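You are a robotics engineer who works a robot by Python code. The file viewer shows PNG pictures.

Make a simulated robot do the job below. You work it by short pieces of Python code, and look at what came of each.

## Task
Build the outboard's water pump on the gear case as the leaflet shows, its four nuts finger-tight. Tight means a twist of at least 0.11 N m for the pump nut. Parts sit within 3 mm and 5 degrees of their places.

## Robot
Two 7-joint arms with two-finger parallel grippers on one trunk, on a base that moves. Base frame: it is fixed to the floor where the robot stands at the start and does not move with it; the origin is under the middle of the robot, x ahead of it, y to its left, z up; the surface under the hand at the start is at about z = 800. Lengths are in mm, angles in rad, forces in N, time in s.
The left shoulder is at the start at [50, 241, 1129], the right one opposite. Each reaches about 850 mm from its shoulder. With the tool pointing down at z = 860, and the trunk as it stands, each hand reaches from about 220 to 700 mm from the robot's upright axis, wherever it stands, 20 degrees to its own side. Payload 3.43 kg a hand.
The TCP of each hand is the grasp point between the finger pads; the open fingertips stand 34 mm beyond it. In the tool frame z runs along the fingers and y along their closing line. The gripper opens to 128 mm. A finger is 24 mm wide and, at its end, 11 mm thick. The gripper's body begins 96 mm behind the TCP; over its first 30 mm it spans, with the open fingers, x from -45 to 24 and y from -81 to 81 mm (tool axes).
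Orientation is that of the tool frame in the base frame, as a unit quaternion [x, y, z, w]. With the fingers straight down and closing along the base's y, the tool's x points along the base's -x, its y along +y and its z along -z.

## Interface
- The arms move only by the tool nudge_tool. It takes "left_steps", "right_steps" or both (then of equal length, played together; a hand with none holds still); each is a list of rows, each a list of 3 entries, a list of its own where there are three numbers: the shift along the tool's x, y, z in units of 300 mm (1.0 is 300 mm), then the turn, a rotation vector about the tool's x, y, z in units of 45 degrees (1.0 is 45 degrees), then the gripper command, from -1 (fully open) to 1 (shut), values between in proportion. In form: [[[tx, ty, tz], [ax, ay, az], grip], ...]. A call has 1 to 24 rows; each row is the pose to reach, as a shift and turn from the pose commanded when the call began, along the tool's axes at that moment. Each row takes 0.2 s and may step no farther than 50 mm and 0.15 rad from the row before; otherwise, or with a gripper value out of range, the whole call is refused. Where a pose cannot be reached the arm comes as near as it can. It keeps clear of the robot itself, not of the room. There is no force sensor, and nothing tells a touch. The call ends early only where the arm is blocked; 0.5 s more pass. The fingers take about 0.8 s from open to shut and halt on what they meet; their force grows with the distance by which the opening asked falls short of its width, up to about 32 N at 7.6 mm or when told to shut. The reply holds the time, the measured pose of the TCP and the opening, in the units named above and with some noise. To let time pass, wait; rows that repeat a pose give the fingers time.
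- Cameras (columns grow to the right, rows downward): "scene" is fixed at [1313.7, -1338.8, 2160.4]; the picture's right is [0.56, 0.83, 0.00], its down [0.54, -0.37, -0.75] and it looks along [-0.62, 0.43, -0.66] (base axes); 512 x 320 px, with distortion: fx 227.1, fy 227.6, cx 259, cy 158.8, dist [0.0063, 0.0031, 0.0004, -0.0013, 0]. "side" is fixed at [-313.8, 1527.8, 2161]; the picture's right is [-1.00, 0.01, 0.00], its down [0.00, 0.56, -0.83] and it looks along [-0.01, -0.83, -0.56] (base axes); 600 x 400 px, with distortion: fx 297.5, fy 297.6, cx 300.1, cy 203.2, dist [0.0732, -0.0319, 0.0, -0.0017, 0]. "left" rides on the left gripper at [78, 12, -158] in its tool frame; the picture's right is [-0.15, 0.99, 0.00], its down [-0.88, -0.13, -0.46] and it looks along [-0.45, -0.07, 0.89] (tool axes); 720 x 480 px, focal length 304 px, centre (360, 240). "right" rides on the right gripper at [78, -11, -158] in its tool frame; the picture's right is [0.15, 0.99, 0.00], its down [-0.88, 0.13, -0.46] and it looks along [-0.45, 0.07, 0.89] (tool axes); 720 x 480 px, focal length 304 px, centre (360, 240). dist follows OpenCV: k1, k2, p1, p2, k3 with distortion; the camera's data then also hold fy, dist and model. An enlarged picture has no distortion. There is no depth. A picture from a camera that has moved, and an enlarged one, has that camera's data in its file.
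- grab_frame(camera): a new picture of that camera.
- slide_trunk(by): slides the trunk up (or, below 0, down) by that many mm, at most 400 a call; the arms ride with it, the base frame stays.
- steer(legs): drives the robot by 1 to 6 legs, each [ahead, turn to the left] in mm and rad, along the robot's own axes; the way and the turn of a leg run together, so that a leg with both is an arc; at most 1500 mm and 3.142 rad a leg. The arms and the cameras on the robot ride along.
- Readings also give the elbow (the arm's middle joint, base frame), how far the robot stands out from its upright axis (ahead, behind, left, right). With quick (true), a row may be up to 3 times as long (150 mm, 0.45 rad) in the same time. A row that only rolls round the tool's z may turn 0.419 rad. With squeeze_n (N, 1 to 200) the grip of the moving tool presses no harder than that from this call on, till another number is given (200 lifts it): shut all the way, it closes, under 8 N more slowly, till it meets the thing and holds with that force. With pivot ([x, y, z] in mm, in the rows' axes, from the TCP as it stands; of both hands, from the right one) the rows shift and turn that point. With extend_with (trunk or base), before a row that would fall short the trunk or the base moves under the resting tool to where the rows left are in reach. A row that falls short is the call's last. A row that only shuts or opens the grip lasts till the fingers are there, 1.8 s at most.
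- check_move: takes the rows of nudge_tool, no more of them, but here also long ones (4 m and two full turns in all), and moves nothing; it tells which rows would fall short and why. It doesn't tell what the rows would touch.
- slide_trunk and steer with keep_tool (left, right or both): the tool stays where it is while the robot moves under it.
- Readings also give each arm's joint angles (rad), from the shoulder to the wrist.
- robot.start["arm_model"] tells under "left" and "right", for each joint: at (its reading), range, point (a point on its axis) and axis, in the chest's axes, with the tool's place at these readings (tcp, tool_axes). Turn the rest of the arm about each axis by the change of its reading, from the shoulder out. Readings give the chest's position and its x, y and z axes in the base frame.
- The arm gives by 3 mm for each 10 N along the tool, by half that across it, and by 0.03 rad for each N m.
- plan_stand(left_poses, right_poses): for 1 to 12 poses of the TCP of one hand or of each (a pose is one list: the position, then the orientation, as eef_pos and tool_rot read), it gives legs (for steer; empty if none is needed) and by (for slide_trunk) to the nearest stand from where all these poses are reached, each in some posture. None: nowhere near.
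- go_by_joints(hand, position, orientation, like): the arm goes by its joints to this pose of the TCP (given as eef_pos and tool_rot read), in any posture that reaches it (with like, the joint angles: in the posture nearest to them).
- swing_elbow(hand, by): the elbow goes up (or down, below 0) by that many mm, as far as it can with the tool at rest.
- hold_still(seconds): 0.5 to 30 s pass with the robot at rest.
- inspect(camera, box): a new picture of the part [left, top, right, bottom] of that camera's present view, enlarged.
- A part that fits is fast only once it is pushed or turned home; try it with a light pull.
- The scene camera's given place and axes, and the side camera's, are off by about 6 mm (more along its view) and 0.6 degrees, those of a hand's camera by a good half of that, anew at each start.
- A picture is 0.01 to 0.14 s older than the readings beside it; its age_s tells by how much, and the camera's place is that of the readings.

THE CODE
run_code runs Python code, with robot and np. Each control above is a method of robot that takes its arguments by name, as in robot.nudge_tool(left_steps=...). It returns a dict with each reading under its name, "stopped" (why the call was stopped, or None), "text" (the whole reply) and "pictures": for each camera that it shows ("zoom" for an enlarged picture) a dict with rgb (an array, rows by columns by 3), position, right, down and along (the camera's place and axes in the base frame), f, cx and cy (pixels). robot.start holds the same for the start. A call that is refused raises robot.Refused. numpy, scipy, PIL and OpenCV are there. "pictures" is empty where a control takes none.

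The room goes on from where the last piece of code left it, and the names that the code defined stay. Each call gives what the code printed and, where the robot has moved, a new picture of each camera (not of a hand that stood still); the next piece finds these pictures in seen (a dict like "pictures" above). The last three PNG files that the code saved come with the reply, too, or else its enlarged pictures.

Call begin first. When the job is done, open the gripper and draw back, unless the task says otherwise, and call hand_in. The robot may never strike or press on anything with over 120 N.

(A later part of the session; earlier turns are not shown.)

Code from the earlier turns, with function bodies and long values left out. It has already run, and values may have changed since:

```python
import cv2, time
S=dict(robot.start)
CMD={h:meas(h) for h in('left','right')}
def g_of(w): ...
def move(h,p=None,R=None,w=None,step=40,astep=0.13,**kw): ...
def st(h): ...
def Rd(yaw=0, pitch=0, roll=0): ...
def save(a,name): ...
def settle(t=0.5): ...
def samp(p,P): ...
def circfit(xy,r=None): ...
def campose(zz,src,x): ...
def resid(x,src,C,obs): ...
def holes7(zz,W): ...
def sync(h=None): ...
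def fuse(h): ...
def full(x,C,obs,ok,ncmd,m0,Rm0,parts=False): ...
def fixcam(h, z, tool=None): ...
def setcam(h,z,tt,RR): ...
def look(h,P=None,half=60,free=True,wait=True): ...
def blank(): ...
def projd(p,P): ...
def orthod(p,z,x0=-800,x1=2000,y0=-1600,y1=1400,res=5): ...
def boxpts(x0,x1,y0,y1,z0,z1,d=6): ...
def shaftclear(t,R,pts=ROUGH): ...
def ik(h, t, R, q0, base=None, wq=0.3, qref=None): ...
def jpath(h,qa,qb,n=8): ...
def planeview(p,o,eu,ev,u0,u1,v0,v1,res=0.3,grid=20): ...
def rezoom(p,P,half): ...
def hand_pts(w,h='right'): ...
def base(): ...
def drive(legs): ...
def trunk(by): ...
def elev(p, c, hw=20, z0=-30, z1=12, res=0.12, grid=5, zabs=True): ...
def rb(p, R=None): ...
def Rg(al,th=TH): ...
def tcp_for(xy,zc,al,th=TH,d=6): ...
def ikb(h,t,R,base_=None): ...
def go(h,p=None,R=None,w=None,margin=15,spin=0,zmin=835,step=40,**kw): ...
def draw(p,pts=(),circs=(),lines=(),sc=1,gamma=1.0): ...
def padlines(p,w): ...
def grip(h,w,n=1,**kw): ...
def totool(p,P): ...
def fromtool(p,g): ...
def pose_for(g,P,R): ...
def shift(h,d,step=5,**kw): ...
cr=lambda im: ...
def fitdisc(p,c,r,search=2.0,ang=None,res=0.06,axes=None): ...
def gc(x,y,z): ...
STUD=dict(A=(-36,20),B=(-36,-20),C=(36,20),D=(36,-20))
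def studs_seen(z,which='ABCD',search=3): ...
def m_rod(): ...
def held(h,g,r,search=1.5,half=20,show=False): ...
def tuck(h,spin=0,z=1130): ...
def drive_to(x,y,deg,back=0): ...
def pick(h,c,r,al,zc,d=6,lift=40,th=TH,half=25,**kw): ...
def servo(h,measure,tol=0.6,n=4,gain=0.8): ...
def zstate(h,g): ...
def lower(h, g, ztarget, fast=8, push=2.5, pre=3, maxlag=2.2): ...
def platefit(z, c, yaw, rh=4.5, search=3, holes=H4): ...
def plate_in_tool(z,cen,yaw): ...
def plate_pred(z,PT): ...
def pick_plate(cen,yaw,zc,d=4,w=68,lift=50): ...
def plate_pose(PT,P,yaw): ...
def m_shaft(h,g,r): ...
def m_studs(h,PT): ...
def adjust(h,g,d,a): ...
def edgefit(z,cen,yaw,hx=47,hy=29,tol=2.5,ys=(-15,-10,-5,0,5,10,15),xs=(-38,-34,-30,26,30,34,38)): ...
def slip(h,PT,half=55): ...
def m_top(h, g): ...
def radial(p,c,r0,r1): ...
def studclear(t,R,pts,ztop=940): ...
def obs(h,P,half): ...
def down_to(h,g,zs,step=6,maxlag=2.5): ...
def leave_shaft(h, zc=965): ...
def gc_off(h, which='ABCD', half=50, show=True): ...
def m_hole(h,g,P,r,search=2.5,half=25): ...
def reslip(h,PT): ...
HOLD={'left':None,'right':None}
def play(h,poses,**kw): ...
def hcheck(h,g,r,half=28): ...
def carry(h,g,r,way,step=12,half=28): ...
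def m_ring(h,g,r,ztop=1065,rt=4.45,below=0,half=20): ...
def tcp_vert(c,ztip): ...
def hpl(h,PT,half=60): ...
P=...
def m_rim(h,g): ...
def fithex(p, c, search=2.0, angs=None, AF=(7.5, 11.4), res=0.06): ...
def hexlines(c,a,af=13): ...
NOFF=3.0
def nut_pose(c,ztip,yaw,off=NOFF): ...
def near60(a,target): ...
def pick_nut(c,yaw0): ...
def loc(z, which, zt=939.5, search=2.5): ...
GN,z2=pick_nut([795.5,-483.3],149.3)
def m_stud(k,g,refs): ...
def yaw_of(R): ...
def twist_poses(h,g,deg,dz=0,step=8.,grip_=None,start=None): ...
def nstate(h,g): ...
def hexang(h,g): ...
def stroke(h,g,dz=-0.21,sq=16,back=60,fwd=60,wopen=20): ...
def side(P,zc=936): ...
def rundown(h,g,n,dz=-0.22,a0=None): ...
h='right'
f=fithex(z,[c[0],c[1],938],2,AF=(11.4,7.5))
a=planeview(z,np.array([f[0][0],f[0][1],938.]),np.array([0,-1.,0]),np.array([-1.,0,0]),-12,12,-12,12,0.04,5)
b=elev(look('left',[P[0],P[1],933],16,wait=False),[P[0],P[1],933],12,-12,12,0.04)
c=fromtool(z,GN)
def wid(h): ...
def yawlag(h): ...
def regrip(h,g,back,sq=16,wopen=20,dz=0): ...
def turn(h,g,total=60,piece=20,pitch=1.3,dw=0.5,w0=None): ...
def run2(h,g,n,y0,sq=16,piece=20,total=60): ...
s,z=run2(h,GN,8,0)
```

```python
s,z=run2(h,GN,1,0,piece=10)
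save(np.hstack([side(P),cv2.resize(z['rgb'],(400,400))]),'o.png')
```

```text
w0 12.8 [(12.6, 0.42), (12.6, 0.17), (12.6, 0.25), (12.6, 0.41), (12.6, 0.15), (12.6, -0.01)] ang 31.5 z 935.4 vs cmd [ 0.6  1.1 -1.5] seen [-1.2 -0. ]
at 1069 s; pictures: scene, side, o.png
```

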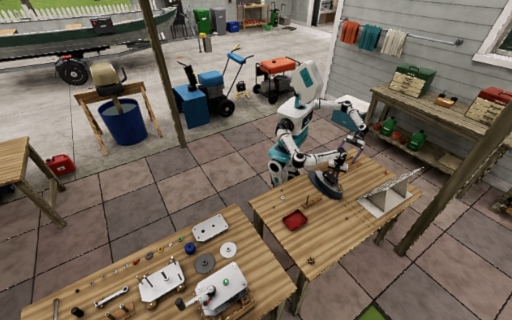

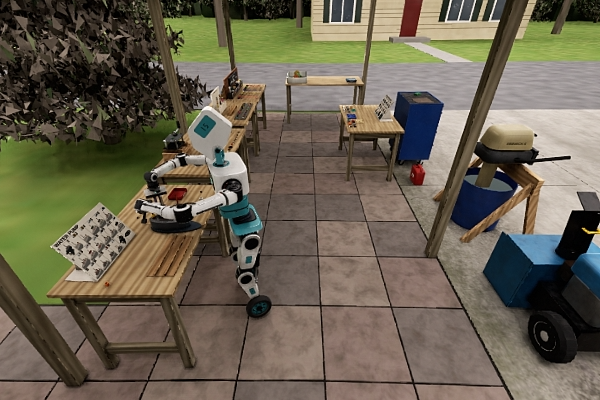

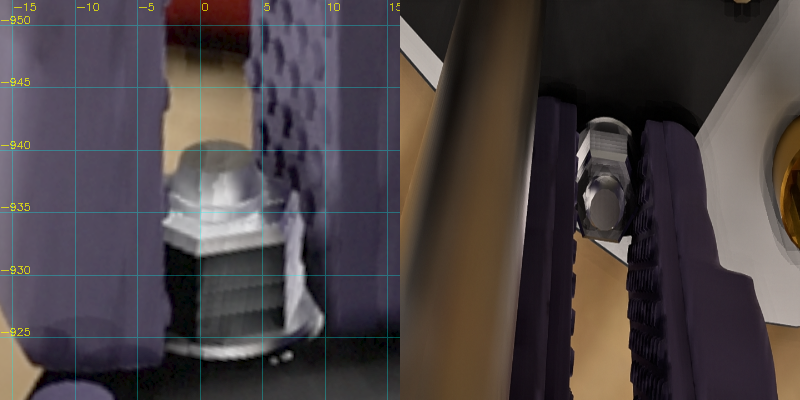

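```python
s,z=run2(h,GN,2,0,piece=10)
save(np.hstack([side(P),cv2.resize(z['rgb'],(400,400))]),'o.png')
```

```text
w0 12.6 [(12.5, 0.47), (12.5, 0.34), (12.6, 0.25), (12.7, 0.25), (12.8, 0.3), (13.7, 0.0)] ang 45.5 z 936.1 vs cmd [-1.   1.5 -0.6] seen [-1.5 -0. ]
stall in stroke 1 after 60
at 1076 s; pictures: scene, side, o.png
```

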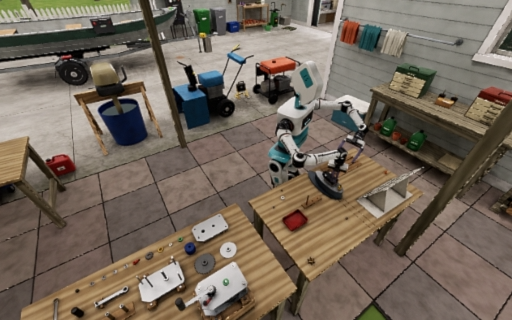

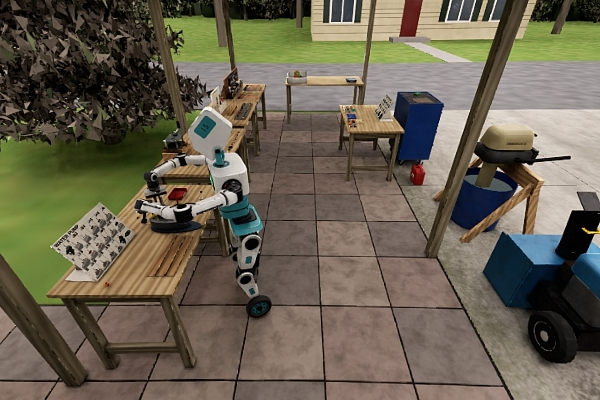

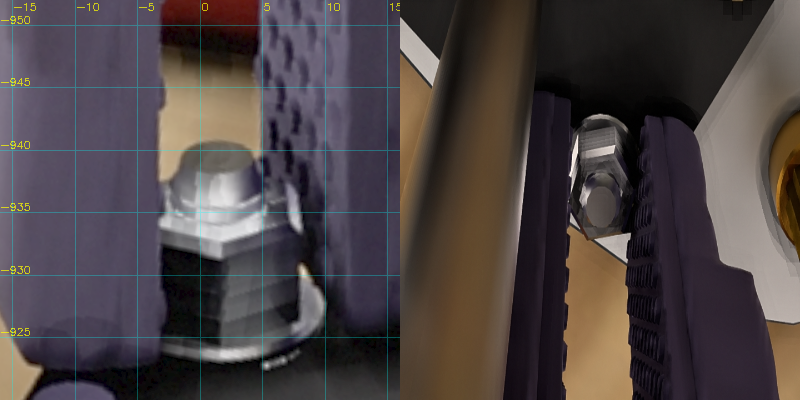

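```python
NUTD=hexang(h,GN)[1][1]; print('D visual flat normal',NUTD)
grip(h,22,n=2,squeeze_n=200); settle()
b=elev(look('left',[P[0],P[1],933],16,wait=False),[P[0],P[1],933],12,-12,12,0.04)
go(h,CMD[h][0]+[0,0,22],margin=4,step=8); settle()
z=look(h,gc(0,0,938),60)
print({k:v for k,v in S.items() if 'joint' in k})
print([ (j['range']) for j in robot.start['arm_model']['right']['joints']] if 'joints' in robot.start['arm_model']['right'] else robot.start['arm_model']['right'])
save(np.hstack([b,cv2.resize(z['rgb'],(600,600))]),'o.png')
```

```text
D visual flat normal 15.5
{'left_joint angles': [1.627, 0.438, -1.717, 1.321, 2.45, -1.011, -1.197], 'right_joint angles': [1.429, 0.749, -1.393, 1.627, 1.468, -1.653, 2.302], "left joints allow a turn about the tool's z of": [1.92, -4.363], "right joints allow a turn about the tool's z of": [0.698, -5.236]}
{'at': [-0.33632, 2.13419, 0.58381, 1.93208, -1.01264, 1.54636, -2.52846], 'range': [[-1.15192, 2.96706], [-0.40143, 2.56563], [-2.56563, 2.56563], [0.03491, 2.51327], [-2.86234, 2.86234], [-2.00713, 2.00713], [-3.00197, 3.00197]], 'point': [[50.0, -176.8, 0.0], [50.0, -241.2, 0.0], [66.4, -319.8, 46.9], [123.5, -497.3, 159.6], [212.0, -456.0, 167.9], [378.9, -338.8, 162.9], [378.9, -338.8, 107.9]], 'axis': [[0.0, -1.0, 0.0], [-0.944, 0.0, 0.33], [0.1762, -0.8454, 0.5042], [-0.2876, 0.4456, 0.8478], [0.8184, 0.5742, -0.0241], [-0.5744, 0.8186, -0.0005], [0.0005, -0.0003, -1.0]], 'slides': [False, False, False, False, False, False, False], 'tcp': [379.0, -338.9, -73.1], 'tool_axes': [[-1.0, 0.0013, -0.0005], [0.0013, 1.0, -0.0003], [0.0005, -0.0003, -1.0]]}
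at 1081 s; pictures: scene, right, side, o.png
```

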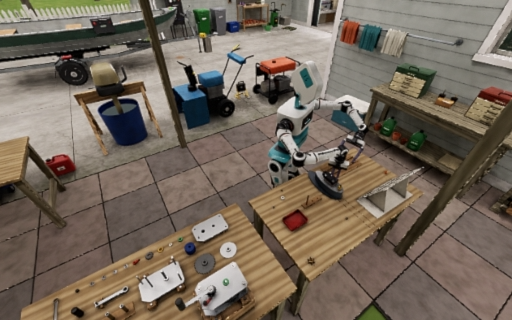

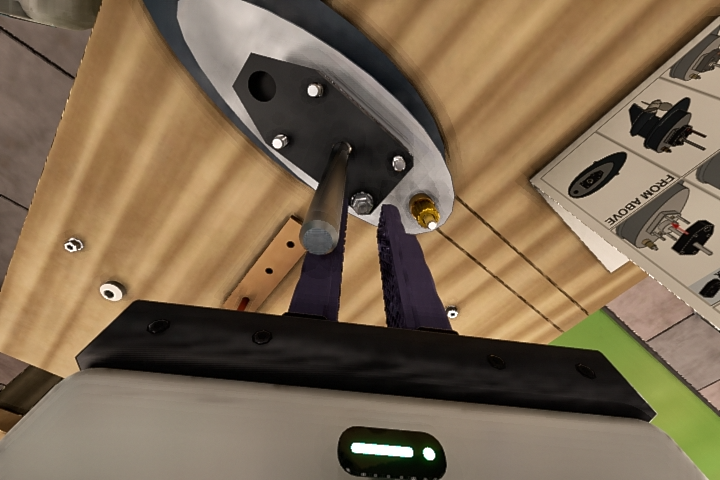

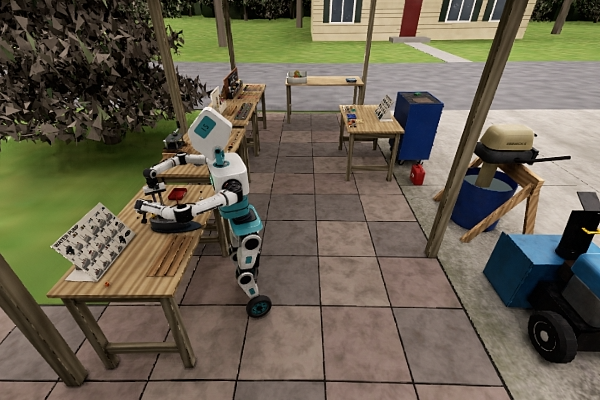

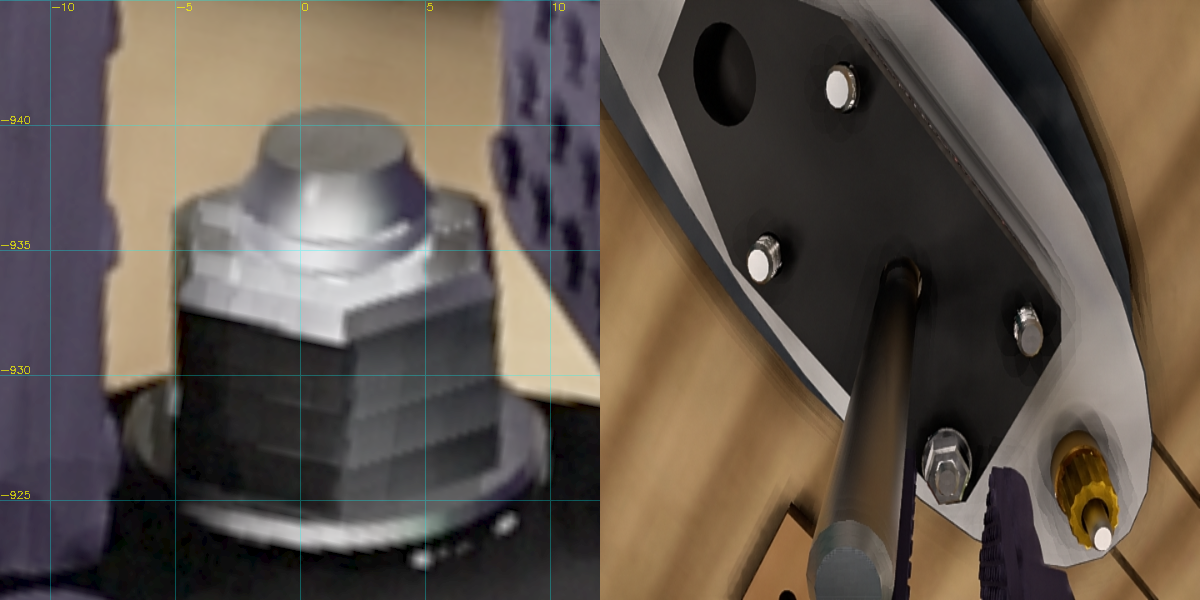

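```python
print('loc',loc(z,'ABC'))
zl=look('left',gc(0,0,938),60); print('left loc',loc(zl,'ABCD'))
for k in 'ABCD':
    print(k,fitdisc(z,gc(*STUD[k],939.5),3.0,2.5)[0]-gc(*STUD[k],939.5),fitdisc(zl,gc(*STUD[k],939.5),3.0,2.5)[0]-gc(*STUD[k],939.5))
WIN={'D':0,'C':58,'A':180,'B':238}
for k in 'ABCD':
    for y in (WIN[k],WIN[k]-60):
        p,R=pose_for(GN,gc(*STUD[k],940),Rd(y,0)); print(k,y,'right',ikb('right',p,R),'left',ikb('left',p,R))
for k in 'ABCD':
    out=[]
    for dy in range(30,-95,-5):
        p,R=pose_for(GN,gc(*STUD[k],936),Rd(WIN[k]+dy,0)); out.append((dy,round(float(shaftclear(p,R,hand_pts(20,'right'))[0]),1)))
    print(k,out)
save(zl['rgb'][::-1,::-1],'o.png')
```

```text
loc (array([ 0.03 , -0.824,  0.356]), [0.07, 0.08, 0.07])
left loc (array([-1.176, -1.534, -0.585]), [0.08, 0.02, 0.07, 0.11])
A [-0.06 -0.9   0.  ] [-1.26 -0.6   0.  ]
B [ 0.   -0.84  0.  ] [-1.2 -0.3  0. ]
C [ 0.18 -0.9   0.  ] [-1.56 -0.42  0.  ]
D [-1.5   1.44  0.  ] [-1.44 -0.12  0.  ]
A 180 right [array([ 1.66,  0.66, -1.77,  1.82,  1.61, -1.42, -1.6 ])] left [array([ 1.61, -0.32, -1.73,  0.95,  1.7 , -1.45, -2.27])]
A 120 right [array([ 1.67,  0.65, -1.78,  1.8 ,  1.62, -1.41, -0.56])] left [array([ 1.7 , -0.34, -1.88,  0.95,  1.88, -1.36,  2.94])]
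B 238 right [array([ 1.67,  0.8 , -1.77,  1.91,  1.59, -1.43, -2.66])] left []
B 178 right [array([ 1.67,  0.79, -1.77,  1.91,  1.59, -1.42, -1.6 ])] left []
C 58 right [array([ 1.7 ,  0.59, -1.84,  1.51,  1.69, -1.38,  0.27])] left []
C -2 right [array([ 1.66,  0.61, -1.79,  1.5 ,  1.66, -1.41,  1.31])] left []
D 0 right [array([ 1.67,  0.73, -1.79,  1.6 ,  1.64, -1.42,  1.25])] left []
D -60 right [array([ 1.7 ,  0.74, -1.83,  1.61,  1.66, -1.4 ,  2.3 ])] left []
A [(30, 0.0), (25, 0.0), (20, 0.0), (15, 2.4), (10, 4.8), (5, 7.1), (0, 9.0), (-5, 10.6), (-10, 12.0), (-15, 13.1), (-20, 13.9), (-25, 14.4), (-30, 14.6), (-35, 14.4), (-40, 13.9), (-45, 13.1), (-50, 12.1), (-55, 10.7), (-60, 9.1), (-65, 7.2), (-70, 5.0), (-75, 2.6), (-80, 0.1), (-85, 0.0), (-90, 0.0)]
B [(30, 0.0), (25, 0.0), (20, 0.0), (15, 2.5), (10, 4.9), (5, 7.1), (0, 9.0), (-5, 10.6), (-10, 12.0), (-15, 13.1), (-20, 13.9), (-25, 14.4), (-30, 14.6), (-35, 14.4), (-40, 13.9), (-45, 13.1), (-50, 12.0), (-55, 10.7), (-60, 9.1), (-65, 7.2), (-70, 4.9), (-75, 2.5), (-80, 0.0), (-85, 0.0), (-90, 0.0)]
C [(30, 0.0), (25, 0.0), (20, 0.0), (15, 2.5), (10, 4.9), (5, 7.1), (0, 9.0), (-5, 10.6), (-10, 12.0), (-15, 13.1), (-20, 13.9), (-25, 14.4), (-30, 14.6), (-35, 14.4), (-40, 13.9), (-45, 13.1), (-50, 12.0), (-55, 10.7), (-60, 9.1), (-65, 7.2), (-70, 4.9), (-75, 2.5), (-80, 0.0), (-85, 0.0), (-90, 0.0)]
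D [(30, 0.0), (25, 0.0), (20, 0.0), (15, 2.4), (10, 4.8), (5, 7.1), (0, 9.0), (-5, 10.6), (-10, 12.0), (-15, 13.1), (-20, 13.9), (-25, 14.4), (-30, 14.6), (-35, 14.4), (-40, 13.9), (-45, 13.1), (-50, 12.1), (-55, 10.7), (-60, 9.1), (-65, 7.2), (-70, 5.0), (-75, 2.6), (-80, 0.1), (-85, 0.0), (-90, 0.0)]
at 1081 s; pictures: scene, side, o.png
```

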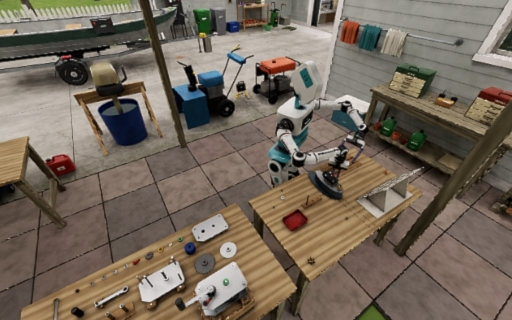

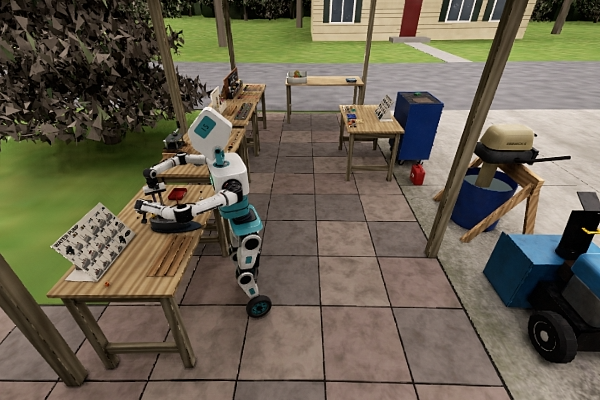

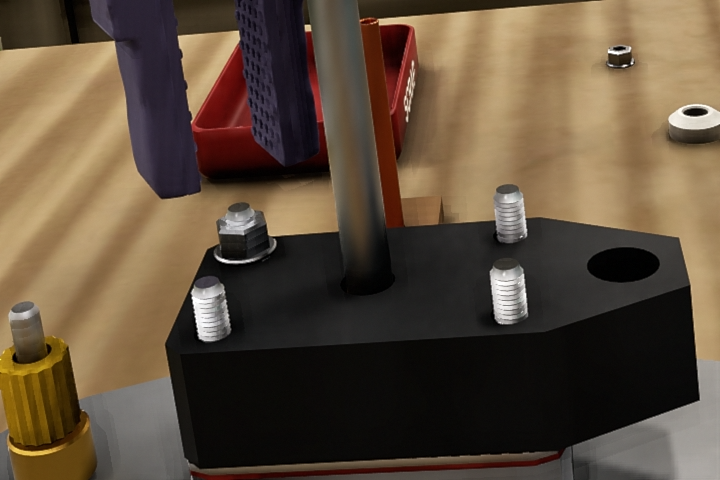

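```python
OBL2=(CMD['left'][0]+np.array([-10,55,15.]),CMD['left'][1]); go('left',*OBL2)
go(h,CMD[h][0]+[0,0,30],margin=4,step=10)
go(h,CMD[h][0]+[30,-70,10],margin=8,step=20)
go(h,[560,-400,1020],Rd(40,0)); go(h,[440,-500,960],Rd(140,0)); st(h)
def pick_nut(c,yaw0):
    h='right'; c=np.array([c[0],c[1],810.5])
    go(h,*nut_pose(c,840,yaw0),w=26); z=look(h,c,15); f=fithex(z,c,5); yaw=near60(f[1]-60,yaw0); print(f,yaw)
    go(h,*nut_pose(f[0],816,yaw),zmin=812,step=10); z=look(h,c,15); f=fithex(z,f[0],2); yaw=near60(f[1]-60,yaw); print(f,yaw)
    move(h,*nut_pose(f[0],803.5,yaw),step=4); grip(h,0,squeeze_n=200); z1=look(h,c,15,free=False); f=fithex(z1,f[0],2,AF=(7.5,)); g=totool(z1,f[0]); print('gripped',S[h+'_gripper_width'],f,g)
    shift(h,[0,0,10],step=4); z2=look(h,c+[0,0,10],15); f=fithex(z2,fromtool(z2,g),1,AF=(7.5,)); print('lifted',S[h+'_gripper_width'],totool(z2,f[0])-g,f[1:]); HOLD[h]=S[h+'_gripper_width']
    return g,z2
c=np.array([432.6,-520.5,810.5]); go(h,*nut_pose(c,850,140),w=26); z=look(h,c,25); print(fithex(z,c,5),NOFF); save(z['rgb'],'o.png')
```

```text
Traceback (most recent call last):
  File "code135", line 4, in <module>
    go(h,[560,-400,1020],Rd(40,0)); go(h,[440,-500,960],Rd(140,0)); st(h)
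                                    ~~^^^^^^^^^^^^^^^^^^^^^^^^^^^^
  File "code39", line 13, in go
    return play(h,poses[1:],**kw)
  File "code100", line 4, in play
    r=_play(h,poses,**kw)
  File "code19", line 18, in play
    if 'every row is in reach' not in t: raise RuntimeError('not in reach: '+t)
                                         ^^^^^^^^^^^^^^^^^^^^^^^^^^^^^^^^^^^^^^
RuntimeError: not in reach: right hand would fall short: row 12, 13 (row 12: joint 4 at its end (1 is at the shoulder); short by 13.0 mm and 0.14 rad; the last pose is in reach with the trunk moved by -150.0 mm; with extend_with the robot looks for a place from which the rows are in reach)
at 1088 s; pictures: scene, right, left, side
```

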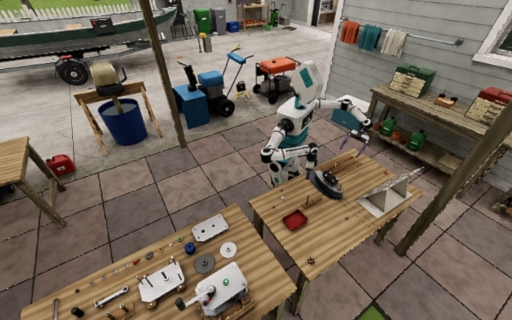

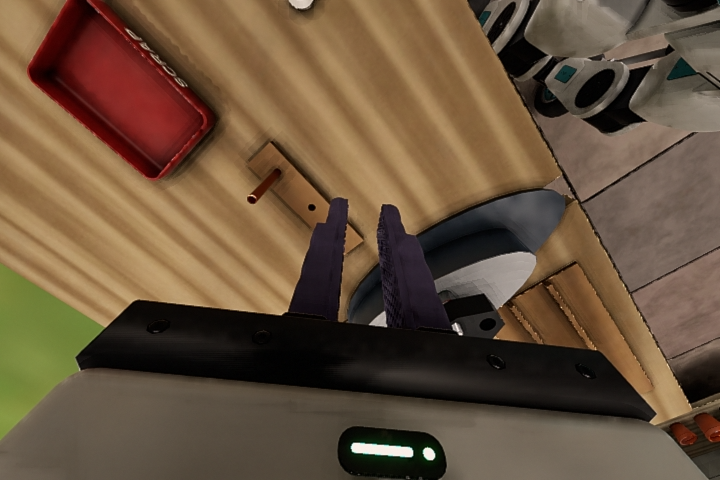

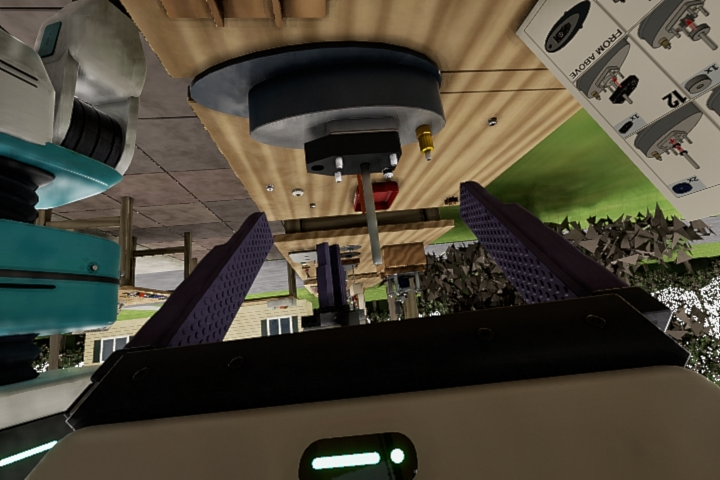

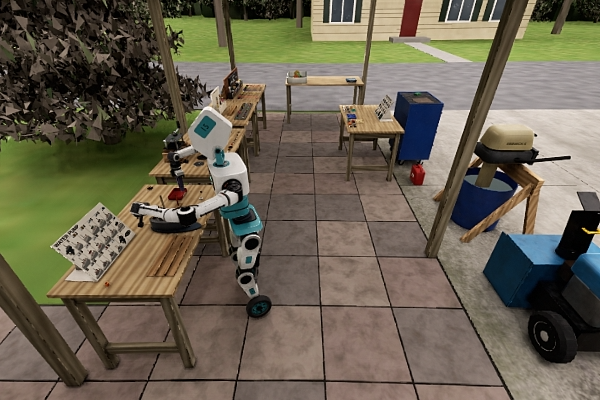

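```python
def pick_nut(c,yaw0):
    h='right'; c=np.array([c[0],c[1],810.5])
    go(h,*nut_pose(c,840,yaw0),w=26); z=look(h,c,15); f=fithex(z,c,5); yaw=near60(f[1]-60,yaw0); print(f,yaw)
    go(h,*nut_pose(f[0],816,yaw),zmin=812,step=10); z=look(h,c,15); f=fithex(z,f[0],2); yaw=near60(f[1]-60,yaw); print(f,yaw)
    move(h,*nut_pose(f[0],803.5,yaw),step=4); grip(h,0,squeeze_n=200); z1=look(h,c,15,free=False); f=fithex(z1,f[0],2,AF=(7.5,)); g=totool(z1,f[0]); print('gripped',S[h+'_gripper_width'],f,g)
    shift(h,[0,0,10],step=4); z2=look(h,c+[0,0,10],15); f=fithex(z2,fromtool(z2,g),1,AF=(7.5,)); print('lifted',S[h+'_gripper_width'],totool(z2,f[0])-g,f[1:]); HOLD[h]=S[h+'_gripper_width']
    return g,z2
for c in [(432.6,-520.5),(524.7,-670.7),(886.7,-299)]:
    for zt in (803.5,840,880,930):
        print(c,zt,ikb(h,*nut_pose(c,zt,140)))
for p in [(500,-400,990),(480,-300,1000),(500,-220,1000),(540,-160,1000)]: print(p,ikb(h,np.array(p,float),Rd(150,0)))
print(NOFF,[k for k in S if 'chest' in k],S.get('chest position'))
```

```text
(432.6, -520.5) 803.5 [array([ 1.48,  1.96, -2.2 ,  2.38,  1.04, -1.08, -1.51])]
(432.6, -520.5) 840 [array([ 1.52,  2.06, -2.08,  2.45,  1.14, -1.21, -1.59])]
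(432.6, -520.5) 880 []
(432.6, -520.5) 930 []
(524.7, -670.7) 803.5 [array([ 1.59,  1.97, -2.09,  1.8 ,  1.44, -1.08, -2.19])]
(524.7, -670.7) 840 [array([ 1.62,  2.03, -1.98,  1.85,  1.44, -1.23, -2.21])]
(524.7, -670.7) 880 [array([ 1.67,  2.08, -1.87,  1.89,  1.46, -1.38, -2.22])]
(524.7, -670.7) 930 [array([ 1.72,  2.1 , -1.74,  1.92,  1.49, -1.57, -2.22])]
(886.7, -299) 803.5 []
(886.7, -299) 840 []
(886.7, -299) 880 []
(886.7, -299) 930 []
(500, -400, 990) [array([ 1.77,  1.54, -1.78,  2.42,  1.57, -1.56, -1.35])]
(480, -300, 1000) [array([ 1.78,  1.13, -1.76,  2.41,  1.63, -1.5 , -0.96])]
(500, -220, 1000) [array([ 1.77,  0.82, -1.76,  2.19,  1.65, -1.46, -0.87])]
(540, -160, 1000) [array([ 1.75,  0.62, -1.76,  1.92,  1.68, -1.44, -0.95])]
3.0 ['chest position', 'chest axes'] [107.5, -202.0, 1227.6]
at 1088 s; pictures: none, as the robot has not moved
```

```python
go(h,[520,-510,940],Rd(130,0)); go(h,[490,-515,890],Rd(140,0))
GN,z2=pick_nut((432.6,-520.5),140)
save(z2['rgb'],'o.png')
```

```text
(array([ 433.86, -521.1 ,  810.5 ]), 23.5, 20.0) 143.5
(array([ 432.9 , -520.68,  810.5 ]), 23.5, 18.4) 143.5
gripped 12.2 (array([ 433.86, -520.26,  810.5 ]), 24.0, 17.4) [ 3.821 -0.095 25.813]
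lifted 12.2 [0. 0. 0.] (24.5, 13.5)
at 1098 s; pictures: scene, right, side, o.png
```

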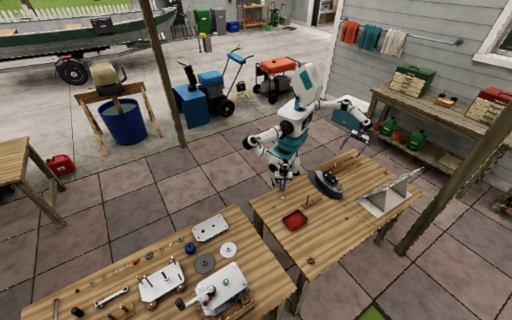

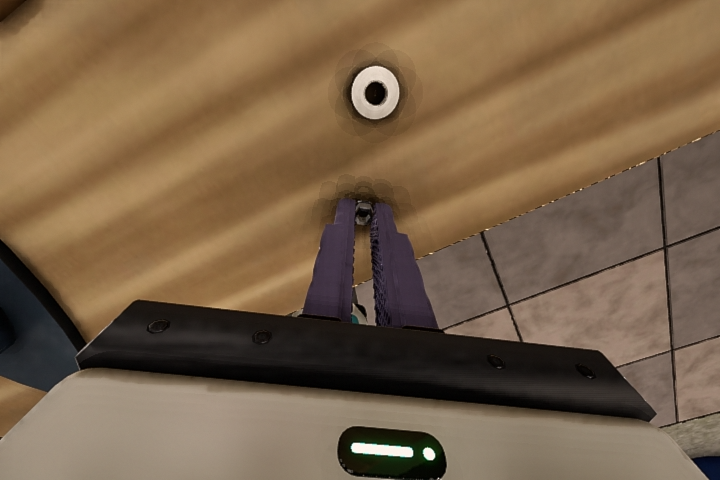

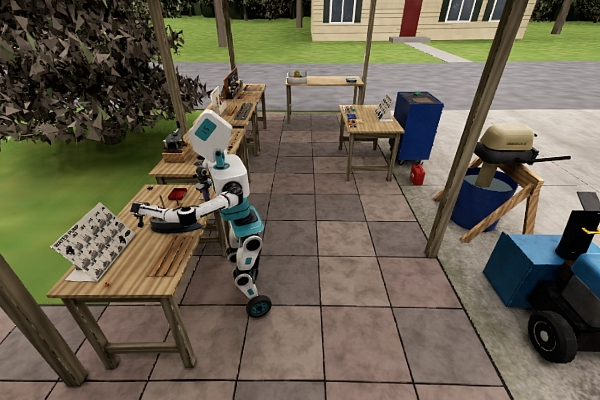

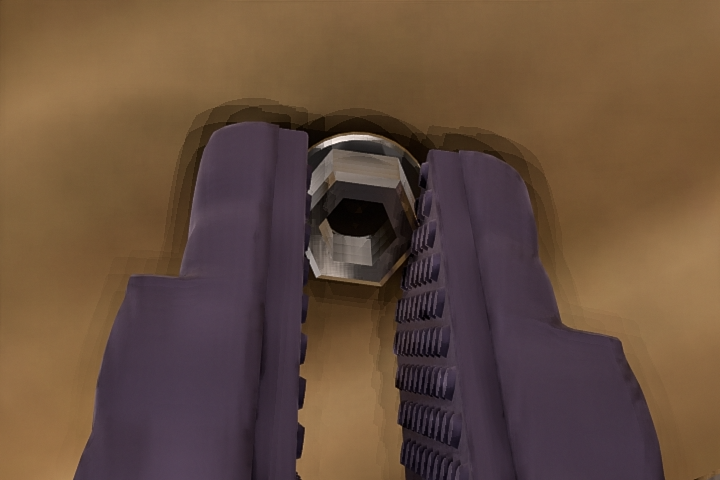

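```python
def ncarry(g,way,step=15):
    for Q,y in way:
        p,R=pose_for(g,np.array(Q,float),Rd(y,0)); ang=(CMD[h][1].inv()*R).magnitude(); d=np.linalg.norm(p-CMD[h][0])
        go(h,p,R,step=min(step,max(0.05,d)/max(1,ang/0.08)),zmin=805,margin=5)
    z=look(h,fromtool({'tool':CMD[h]},g),15); f=fithex(z,fromtool(z,g),1,AF=(7.5,)); m=totool(z,f[0])-g; print('grip',m,f[1:],wid(h)); assert np.linalg.norm(m)<0.7
    return z
k='A'; P=gc(*STUD[k],0)
ncarry(GN,[((445,-515,845),143.5),((510,-490,900),150),((520,-430,975),160),((530,-250,985),180),((P[0],P[1],975),180),((P[0],P[1],955),180)])
z=look(h,gc(0,0,940),55); 
for kk in 'ABCD': print(kk,fitdisc(z,gc(*STUD[kk],939.5),3.0,2.5)[1:],fitdisc(z,gc(*STUD[kk],939.5),3.0,2.5)[0]-gc(*STUD[kk],939.5))
save(np.hstack([z['rgb'],cv2.resize(side(P,942),(480,480))]),'o.png')
```

```text
grip [-0.  0.  0.] (0.0, 20.5) 12.2
A (6.5, 2.4) [1.68 1.98 0.  ]
B (5.9, 6.1) [-0.36  0.48  0.  ]
C (6.6, 3.8) [-0.3   0.36  0.  ]
D (5.2, 2.5) [-0.3   0.48  0.  ]
at 1109 s; pictures: scene, right, side, o.png
```

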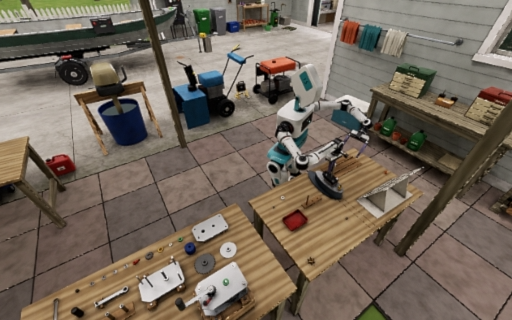

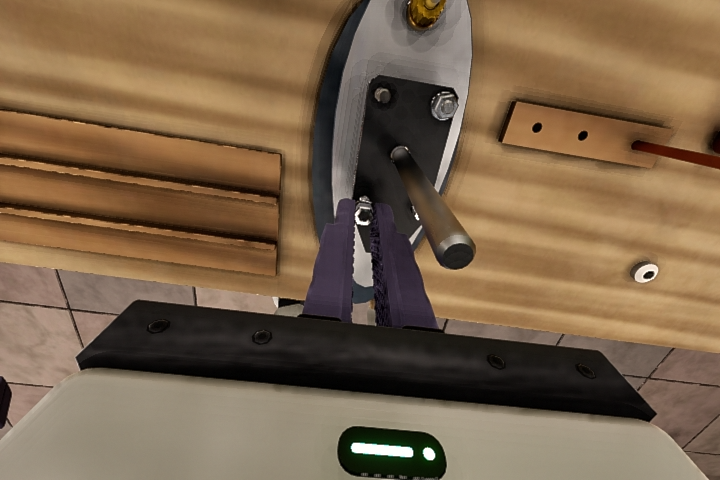

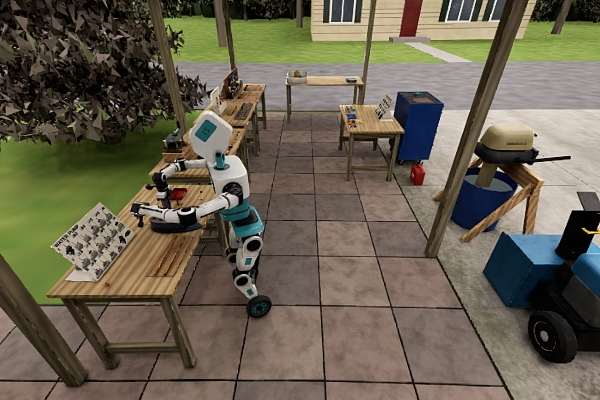

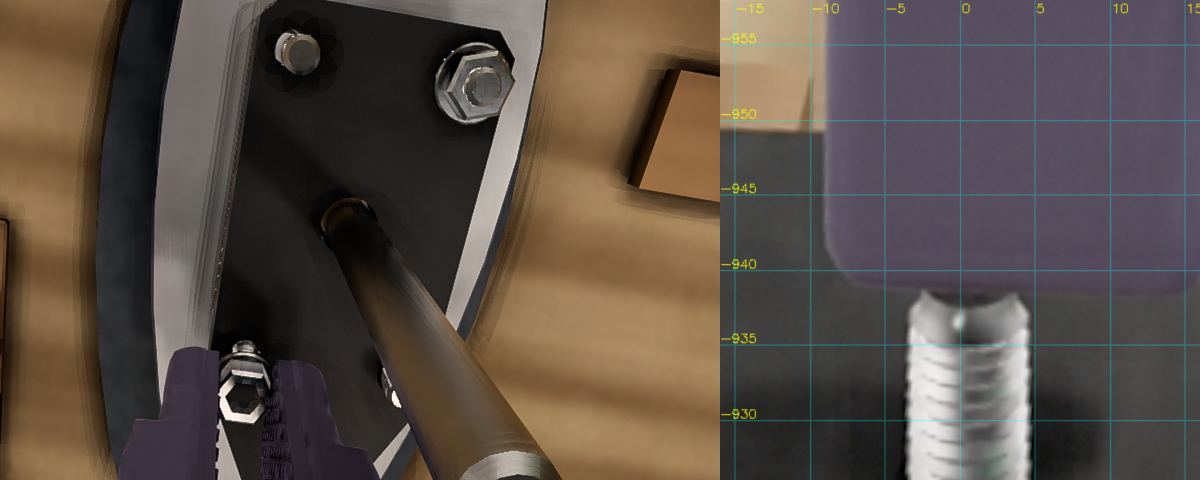

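```python
def m_stud2(k,g,refs,minsc=4):
    def m():
        z=look('right',gc(0,0,940),55); F=[fitdisc(z,gc(*STUD[r],939.5),3.0,2.0) for r in refs]; O=np.array([f[0]-gc(*STUD[r],939.5) for f,r in zip(F,refs)])
        c=fromtool(z,g); T=gc(*STUD[k],939.5)+O.mean(0); print('  nut top',c,'stud',T,'spread',np.round(np.abs(O-O.mean(0)).max(),2),[f[1] for f in F]); assert np.abs(O-O.mean(0)).max()<0.45 and min(f[1] for f in F)>minsc
        return T-c,z
    return m
shift(h,[0,0,-3],step=3)
z=servo(h,m_stud2(k,GN,'CD'),tol=0.5)
for zt in (948,945,943,941.5):
    shift(h,[0,0,zt-fromtool({'tool':CMD[h]},GN)[2]],step=2,chk=False); c,d,lag=nstate(h,GN)
    if d[2]>2: break
z=look(h,fromtool({'tool':CMD[h]},GN),15,free=False); f=fithex(z,fromtool(z,GN),1.5,AF=(7.5,)); print(totool(z,f[0])-GN,f[1:])
save(np.hstack([z['rgb'],cv2.resize(side(P,936),(480,480))]),'o.png')
```

```text
nut top [ 582.36  -174.882  952.531] stud [ 582.811 -175.584  939.5  ] spread 0.09 [6.7, 5.6]
  off [  0.452  -0.702 -13.031]
  nut top [ 583.225 -175.676  952.932] stud [ 582.571 -175.224  939.5  ] spread 0.63 [7.0, 5.8]
Traceback (most recent call last):
  File "code139", line 8, in <module>
    z=servo(h,m_stud2(k,GN,'CD'),tol=0.5)
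  File "code53", line 12, in servo
    d,z=measure(); print('  off',d)
        ~~~~~~~^^
  File "code139", line 4, in m
    c=fromtool(z,g); T=gc(*STUD[k],939.5)+O.mean(0); print('  nut top',c,'stud',T,'spread',np.round(np.abs(O-O.mean(0)).max(),2),[f[1] for f in F]); assert np.abs(O-O.mean(0)).max()<0.45 and min(f[1] for f in F)>minsc
                                                                                                                                                            ^^^^^^^^^^^^^^^^^^^^^^^^^^^^^^^^^^^^^^^^^^^^^^^^^^^^^^^^^^^^^
AssertionError
at 1111 s; pictures: scene, side, 2439_zoom.png, 2443_zoom.png
```

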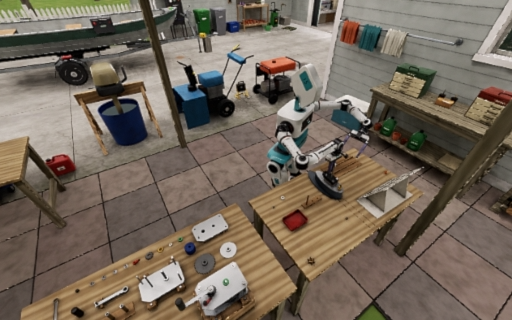

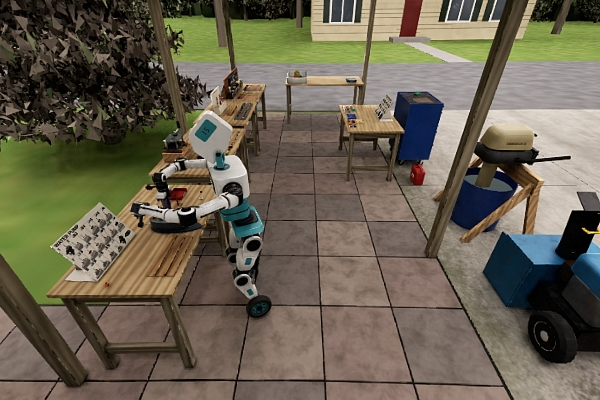

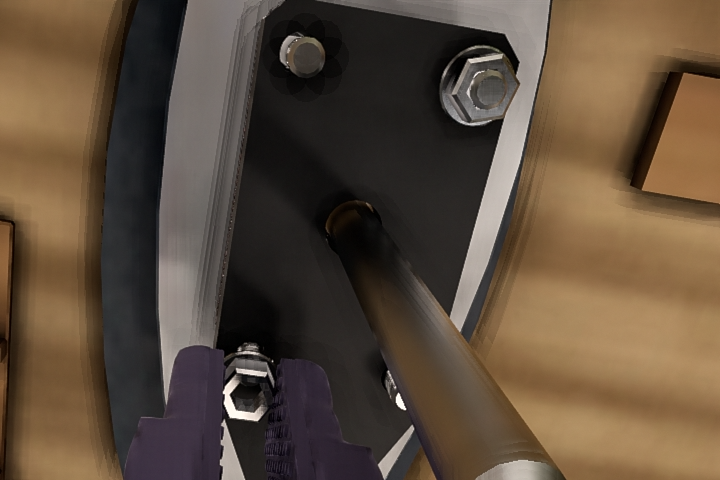

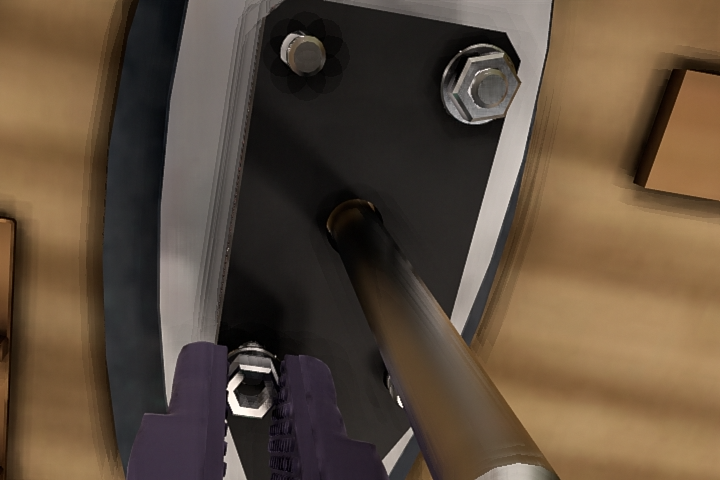

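```python
z0=look(h); c=fromtool(z0,GN); ims=[]
for r in 'CD':
    Q=gc(*STUD[r],939.5); zz=rezoom(z0,Q,12); f=fitdisc(zz,Q,3.0,2.0); print(r,f[0]-Q,f[1:],'-> off',(gc(*STUD[k],939.5)+f[0]-Q-c)[:2])
    if r=='D': f2=fithex(zz,Q-[0,0,3.3],2,AF=(11.4,)); print('hex',f2[0]-Q,f2[1:])
    ims.append(planeview(zz,Q,np.array([0,-1.,0]),np.array([-1.,0,0]),-10,10,-10,10,0.04,5))
save(np.hstack(ims),'o.png')
```

```text
C [-0.66 -0.72  0.  ] (7.4, 2.4) -> off [-0.408 -0.153]
D [-0.66 -0.72  0.  ] (7.4, 2.5) -> off [-0.408 -0.153]
hex [-0.6  -0.66 -3.3 ] (16.0, 14.6)
at 1112 s; pictures: scene, side, o.png
```

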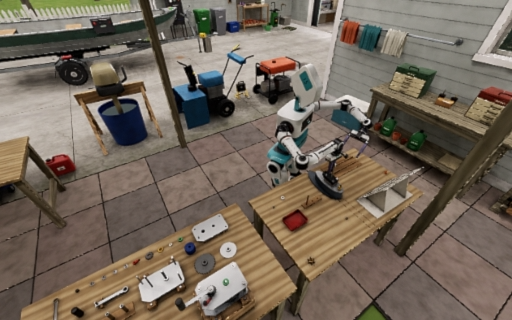

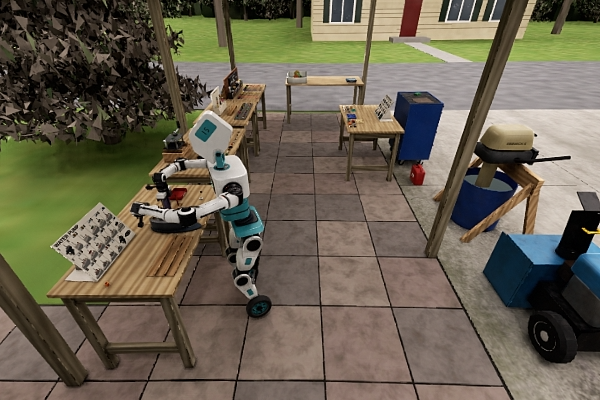

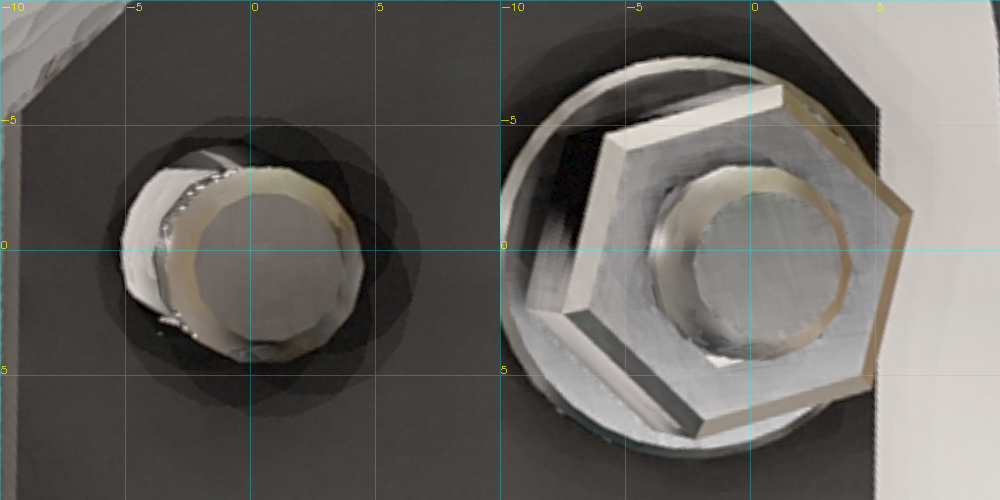

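```python
def m_stud2(k,g,refs,minsc=4.5):
    def m():
        z0=look('right'); O=[]; sc=[]
        for r in refs:
            Q=gc(*STUD[r],939.5); zz=rezoom(z0,Q,12); f=fitdisc(zz,Q,3.0,2.0); O.append(f[0]-Q); sc.append(f[1])
        O=np.array(O); c=fromtool(z0,g); T=gc(*STUD[k],939.5)+O.mean(0); sp=np.abs(O-O.mean(0)).max(); print('  nut top',c,'stud',T,'spread %.2f'%sp,sc); assert sp<0.4 and min(sc)>minsc
        return T-c,z0
    return m
def nut_on(g):
    for zt in (948,945,943,941.5,940.2):
        shift(h,[0,0,zt-fromtool({'tool':CMD[h]},g)[2]],step=2,chk=False); settle(); c,d,lag=nstate(h,g)
        if d[2]>2.2: break
    z=look(h,fromtool({'tool':CMD[h]},g),15,free=False); f=fithex(z,fromtool(z,g),1.5,AF=(7.5,)); print('in grip',totool(z,f[0])-g,f[1:]); return z
shift(h,[-0.3,-0.1,0],chk=False)
z=nut_on(GN)
save(np.hstack([z['rgb'],cv2.resize(side(P,936),(480,480))]),'o.png')
```

```text
nut top [ 582.533 -176.231  948.825] vs cmd [-0.358 -0.57   0.825] yaw 179.8 lag -0.05 w 12.2
  nut top [ 582.582 -174.711  945.682] vs cmd [-0.309  0.949  0.682] yaw 179.9 lag 0.00 w 12.2
  nut top [ 584.091 -176.407  942.801] vs cmd [ 1.2   -0.746 -0.199] yaw 179.8 lag -0.05 w 12.2
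  nut top [ 584.075 -176.405  942.784] vs cmd [ 1.184 -0.744  1.284] yaw 179.8 lag -0.05 w 12.2
  nut top [ 584.087 -176.364  942.723] vs cmd [ 1.195 -0.703  2.523] yaw 179.8 lag -0.06 w 12.2
in grip [ 0.06 -0.06  0.  ] (0.0, 19.0)
at 1120 s; pictures: scene, right, side, o.png
```

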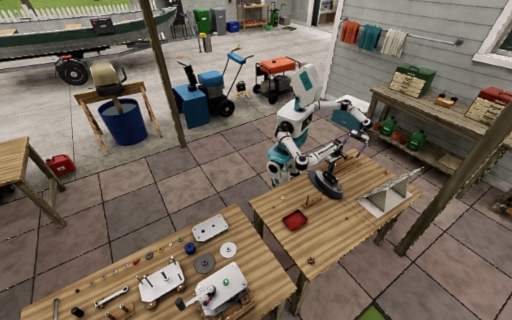

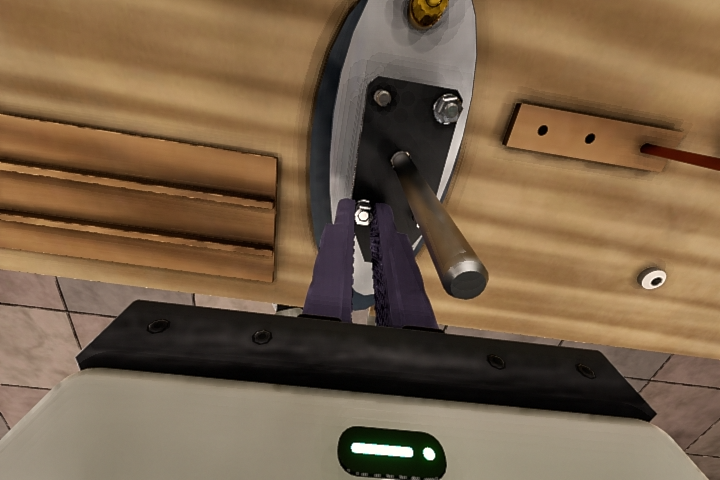

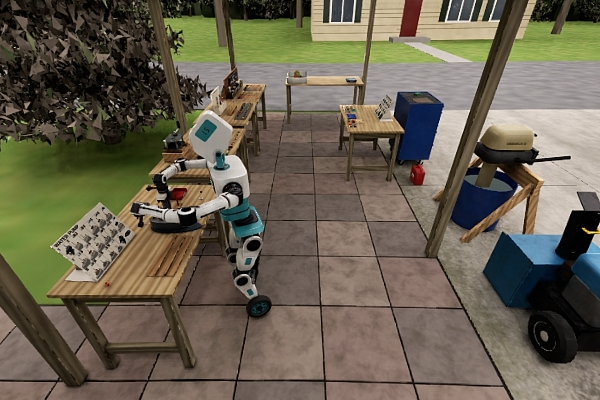

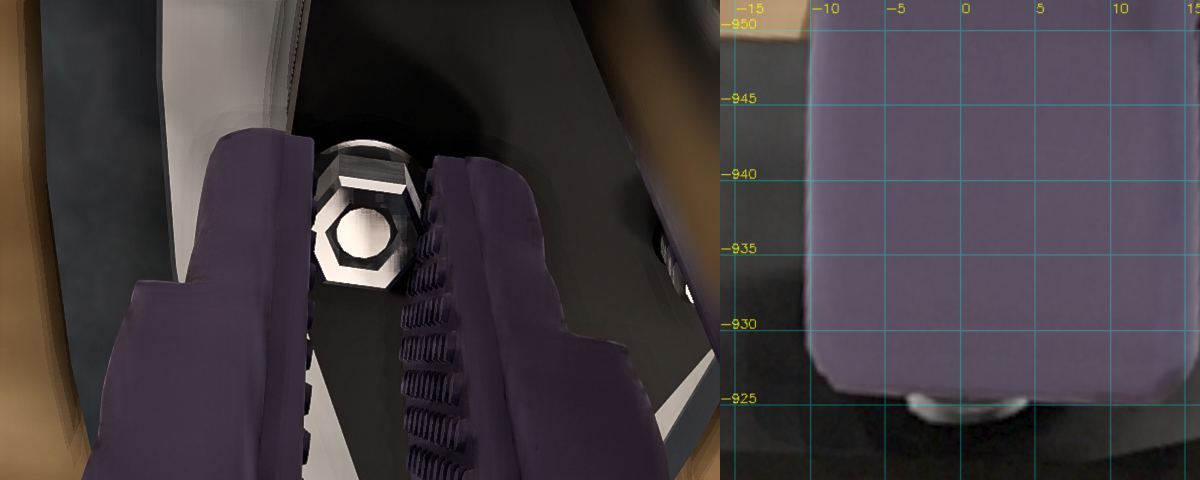

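```python
def engage(g):
    print(turn(h,g,60,20)); settle(); c0=nstate(h,g)[0]
    zc=fromtool({'tool':CMD[h]},g)[2]
    shift(h,[0,0,944.2-zc],step=2,chk=False); settle(); c1,d1,_=nstate(h,g)
    z=look(h,fromtool({'tool':CMD[h]},g),15,free=False); f=fithex(z,fromtool(z,g),1.5,AF=(7.5,)); print('in grip',totool(z,f[0])-g,f[1:])
    shift(h,[0,0,941.4-944.2],step=2,chk=False); settle(); nstate(h,g); return z
z=engage(GN)
save(np.hstack([z['rgb'],cv2.resize(side(P,936),(480,480))]),'o.png')
```

```text
(60, False, [(12.2, 0.27), (12.2, 0.2), (12.2, 0.25)])
  nut top [ 582.622 -176.494  942.168] vs cmd [-0.269 -0.833  2.185] yaw 120.1 lag 0.23 w 12.2
  nut top [ 582.639 -176.484  942.204] vs cmd [-0.252 -0.823 -1.996] yaw 120.1 lag 0.23 w 12.2
in grip [ 0.03  -0.052  0.   ] (1.5, 18.8)
  nut top [ 582.623 -176.495  942.192] vs cmd [-0.268 -0.834  0.792] yaw 120.1 lag 0.23 w 12.2
at 1127 s; pictures: scene, right, side, o.png
```

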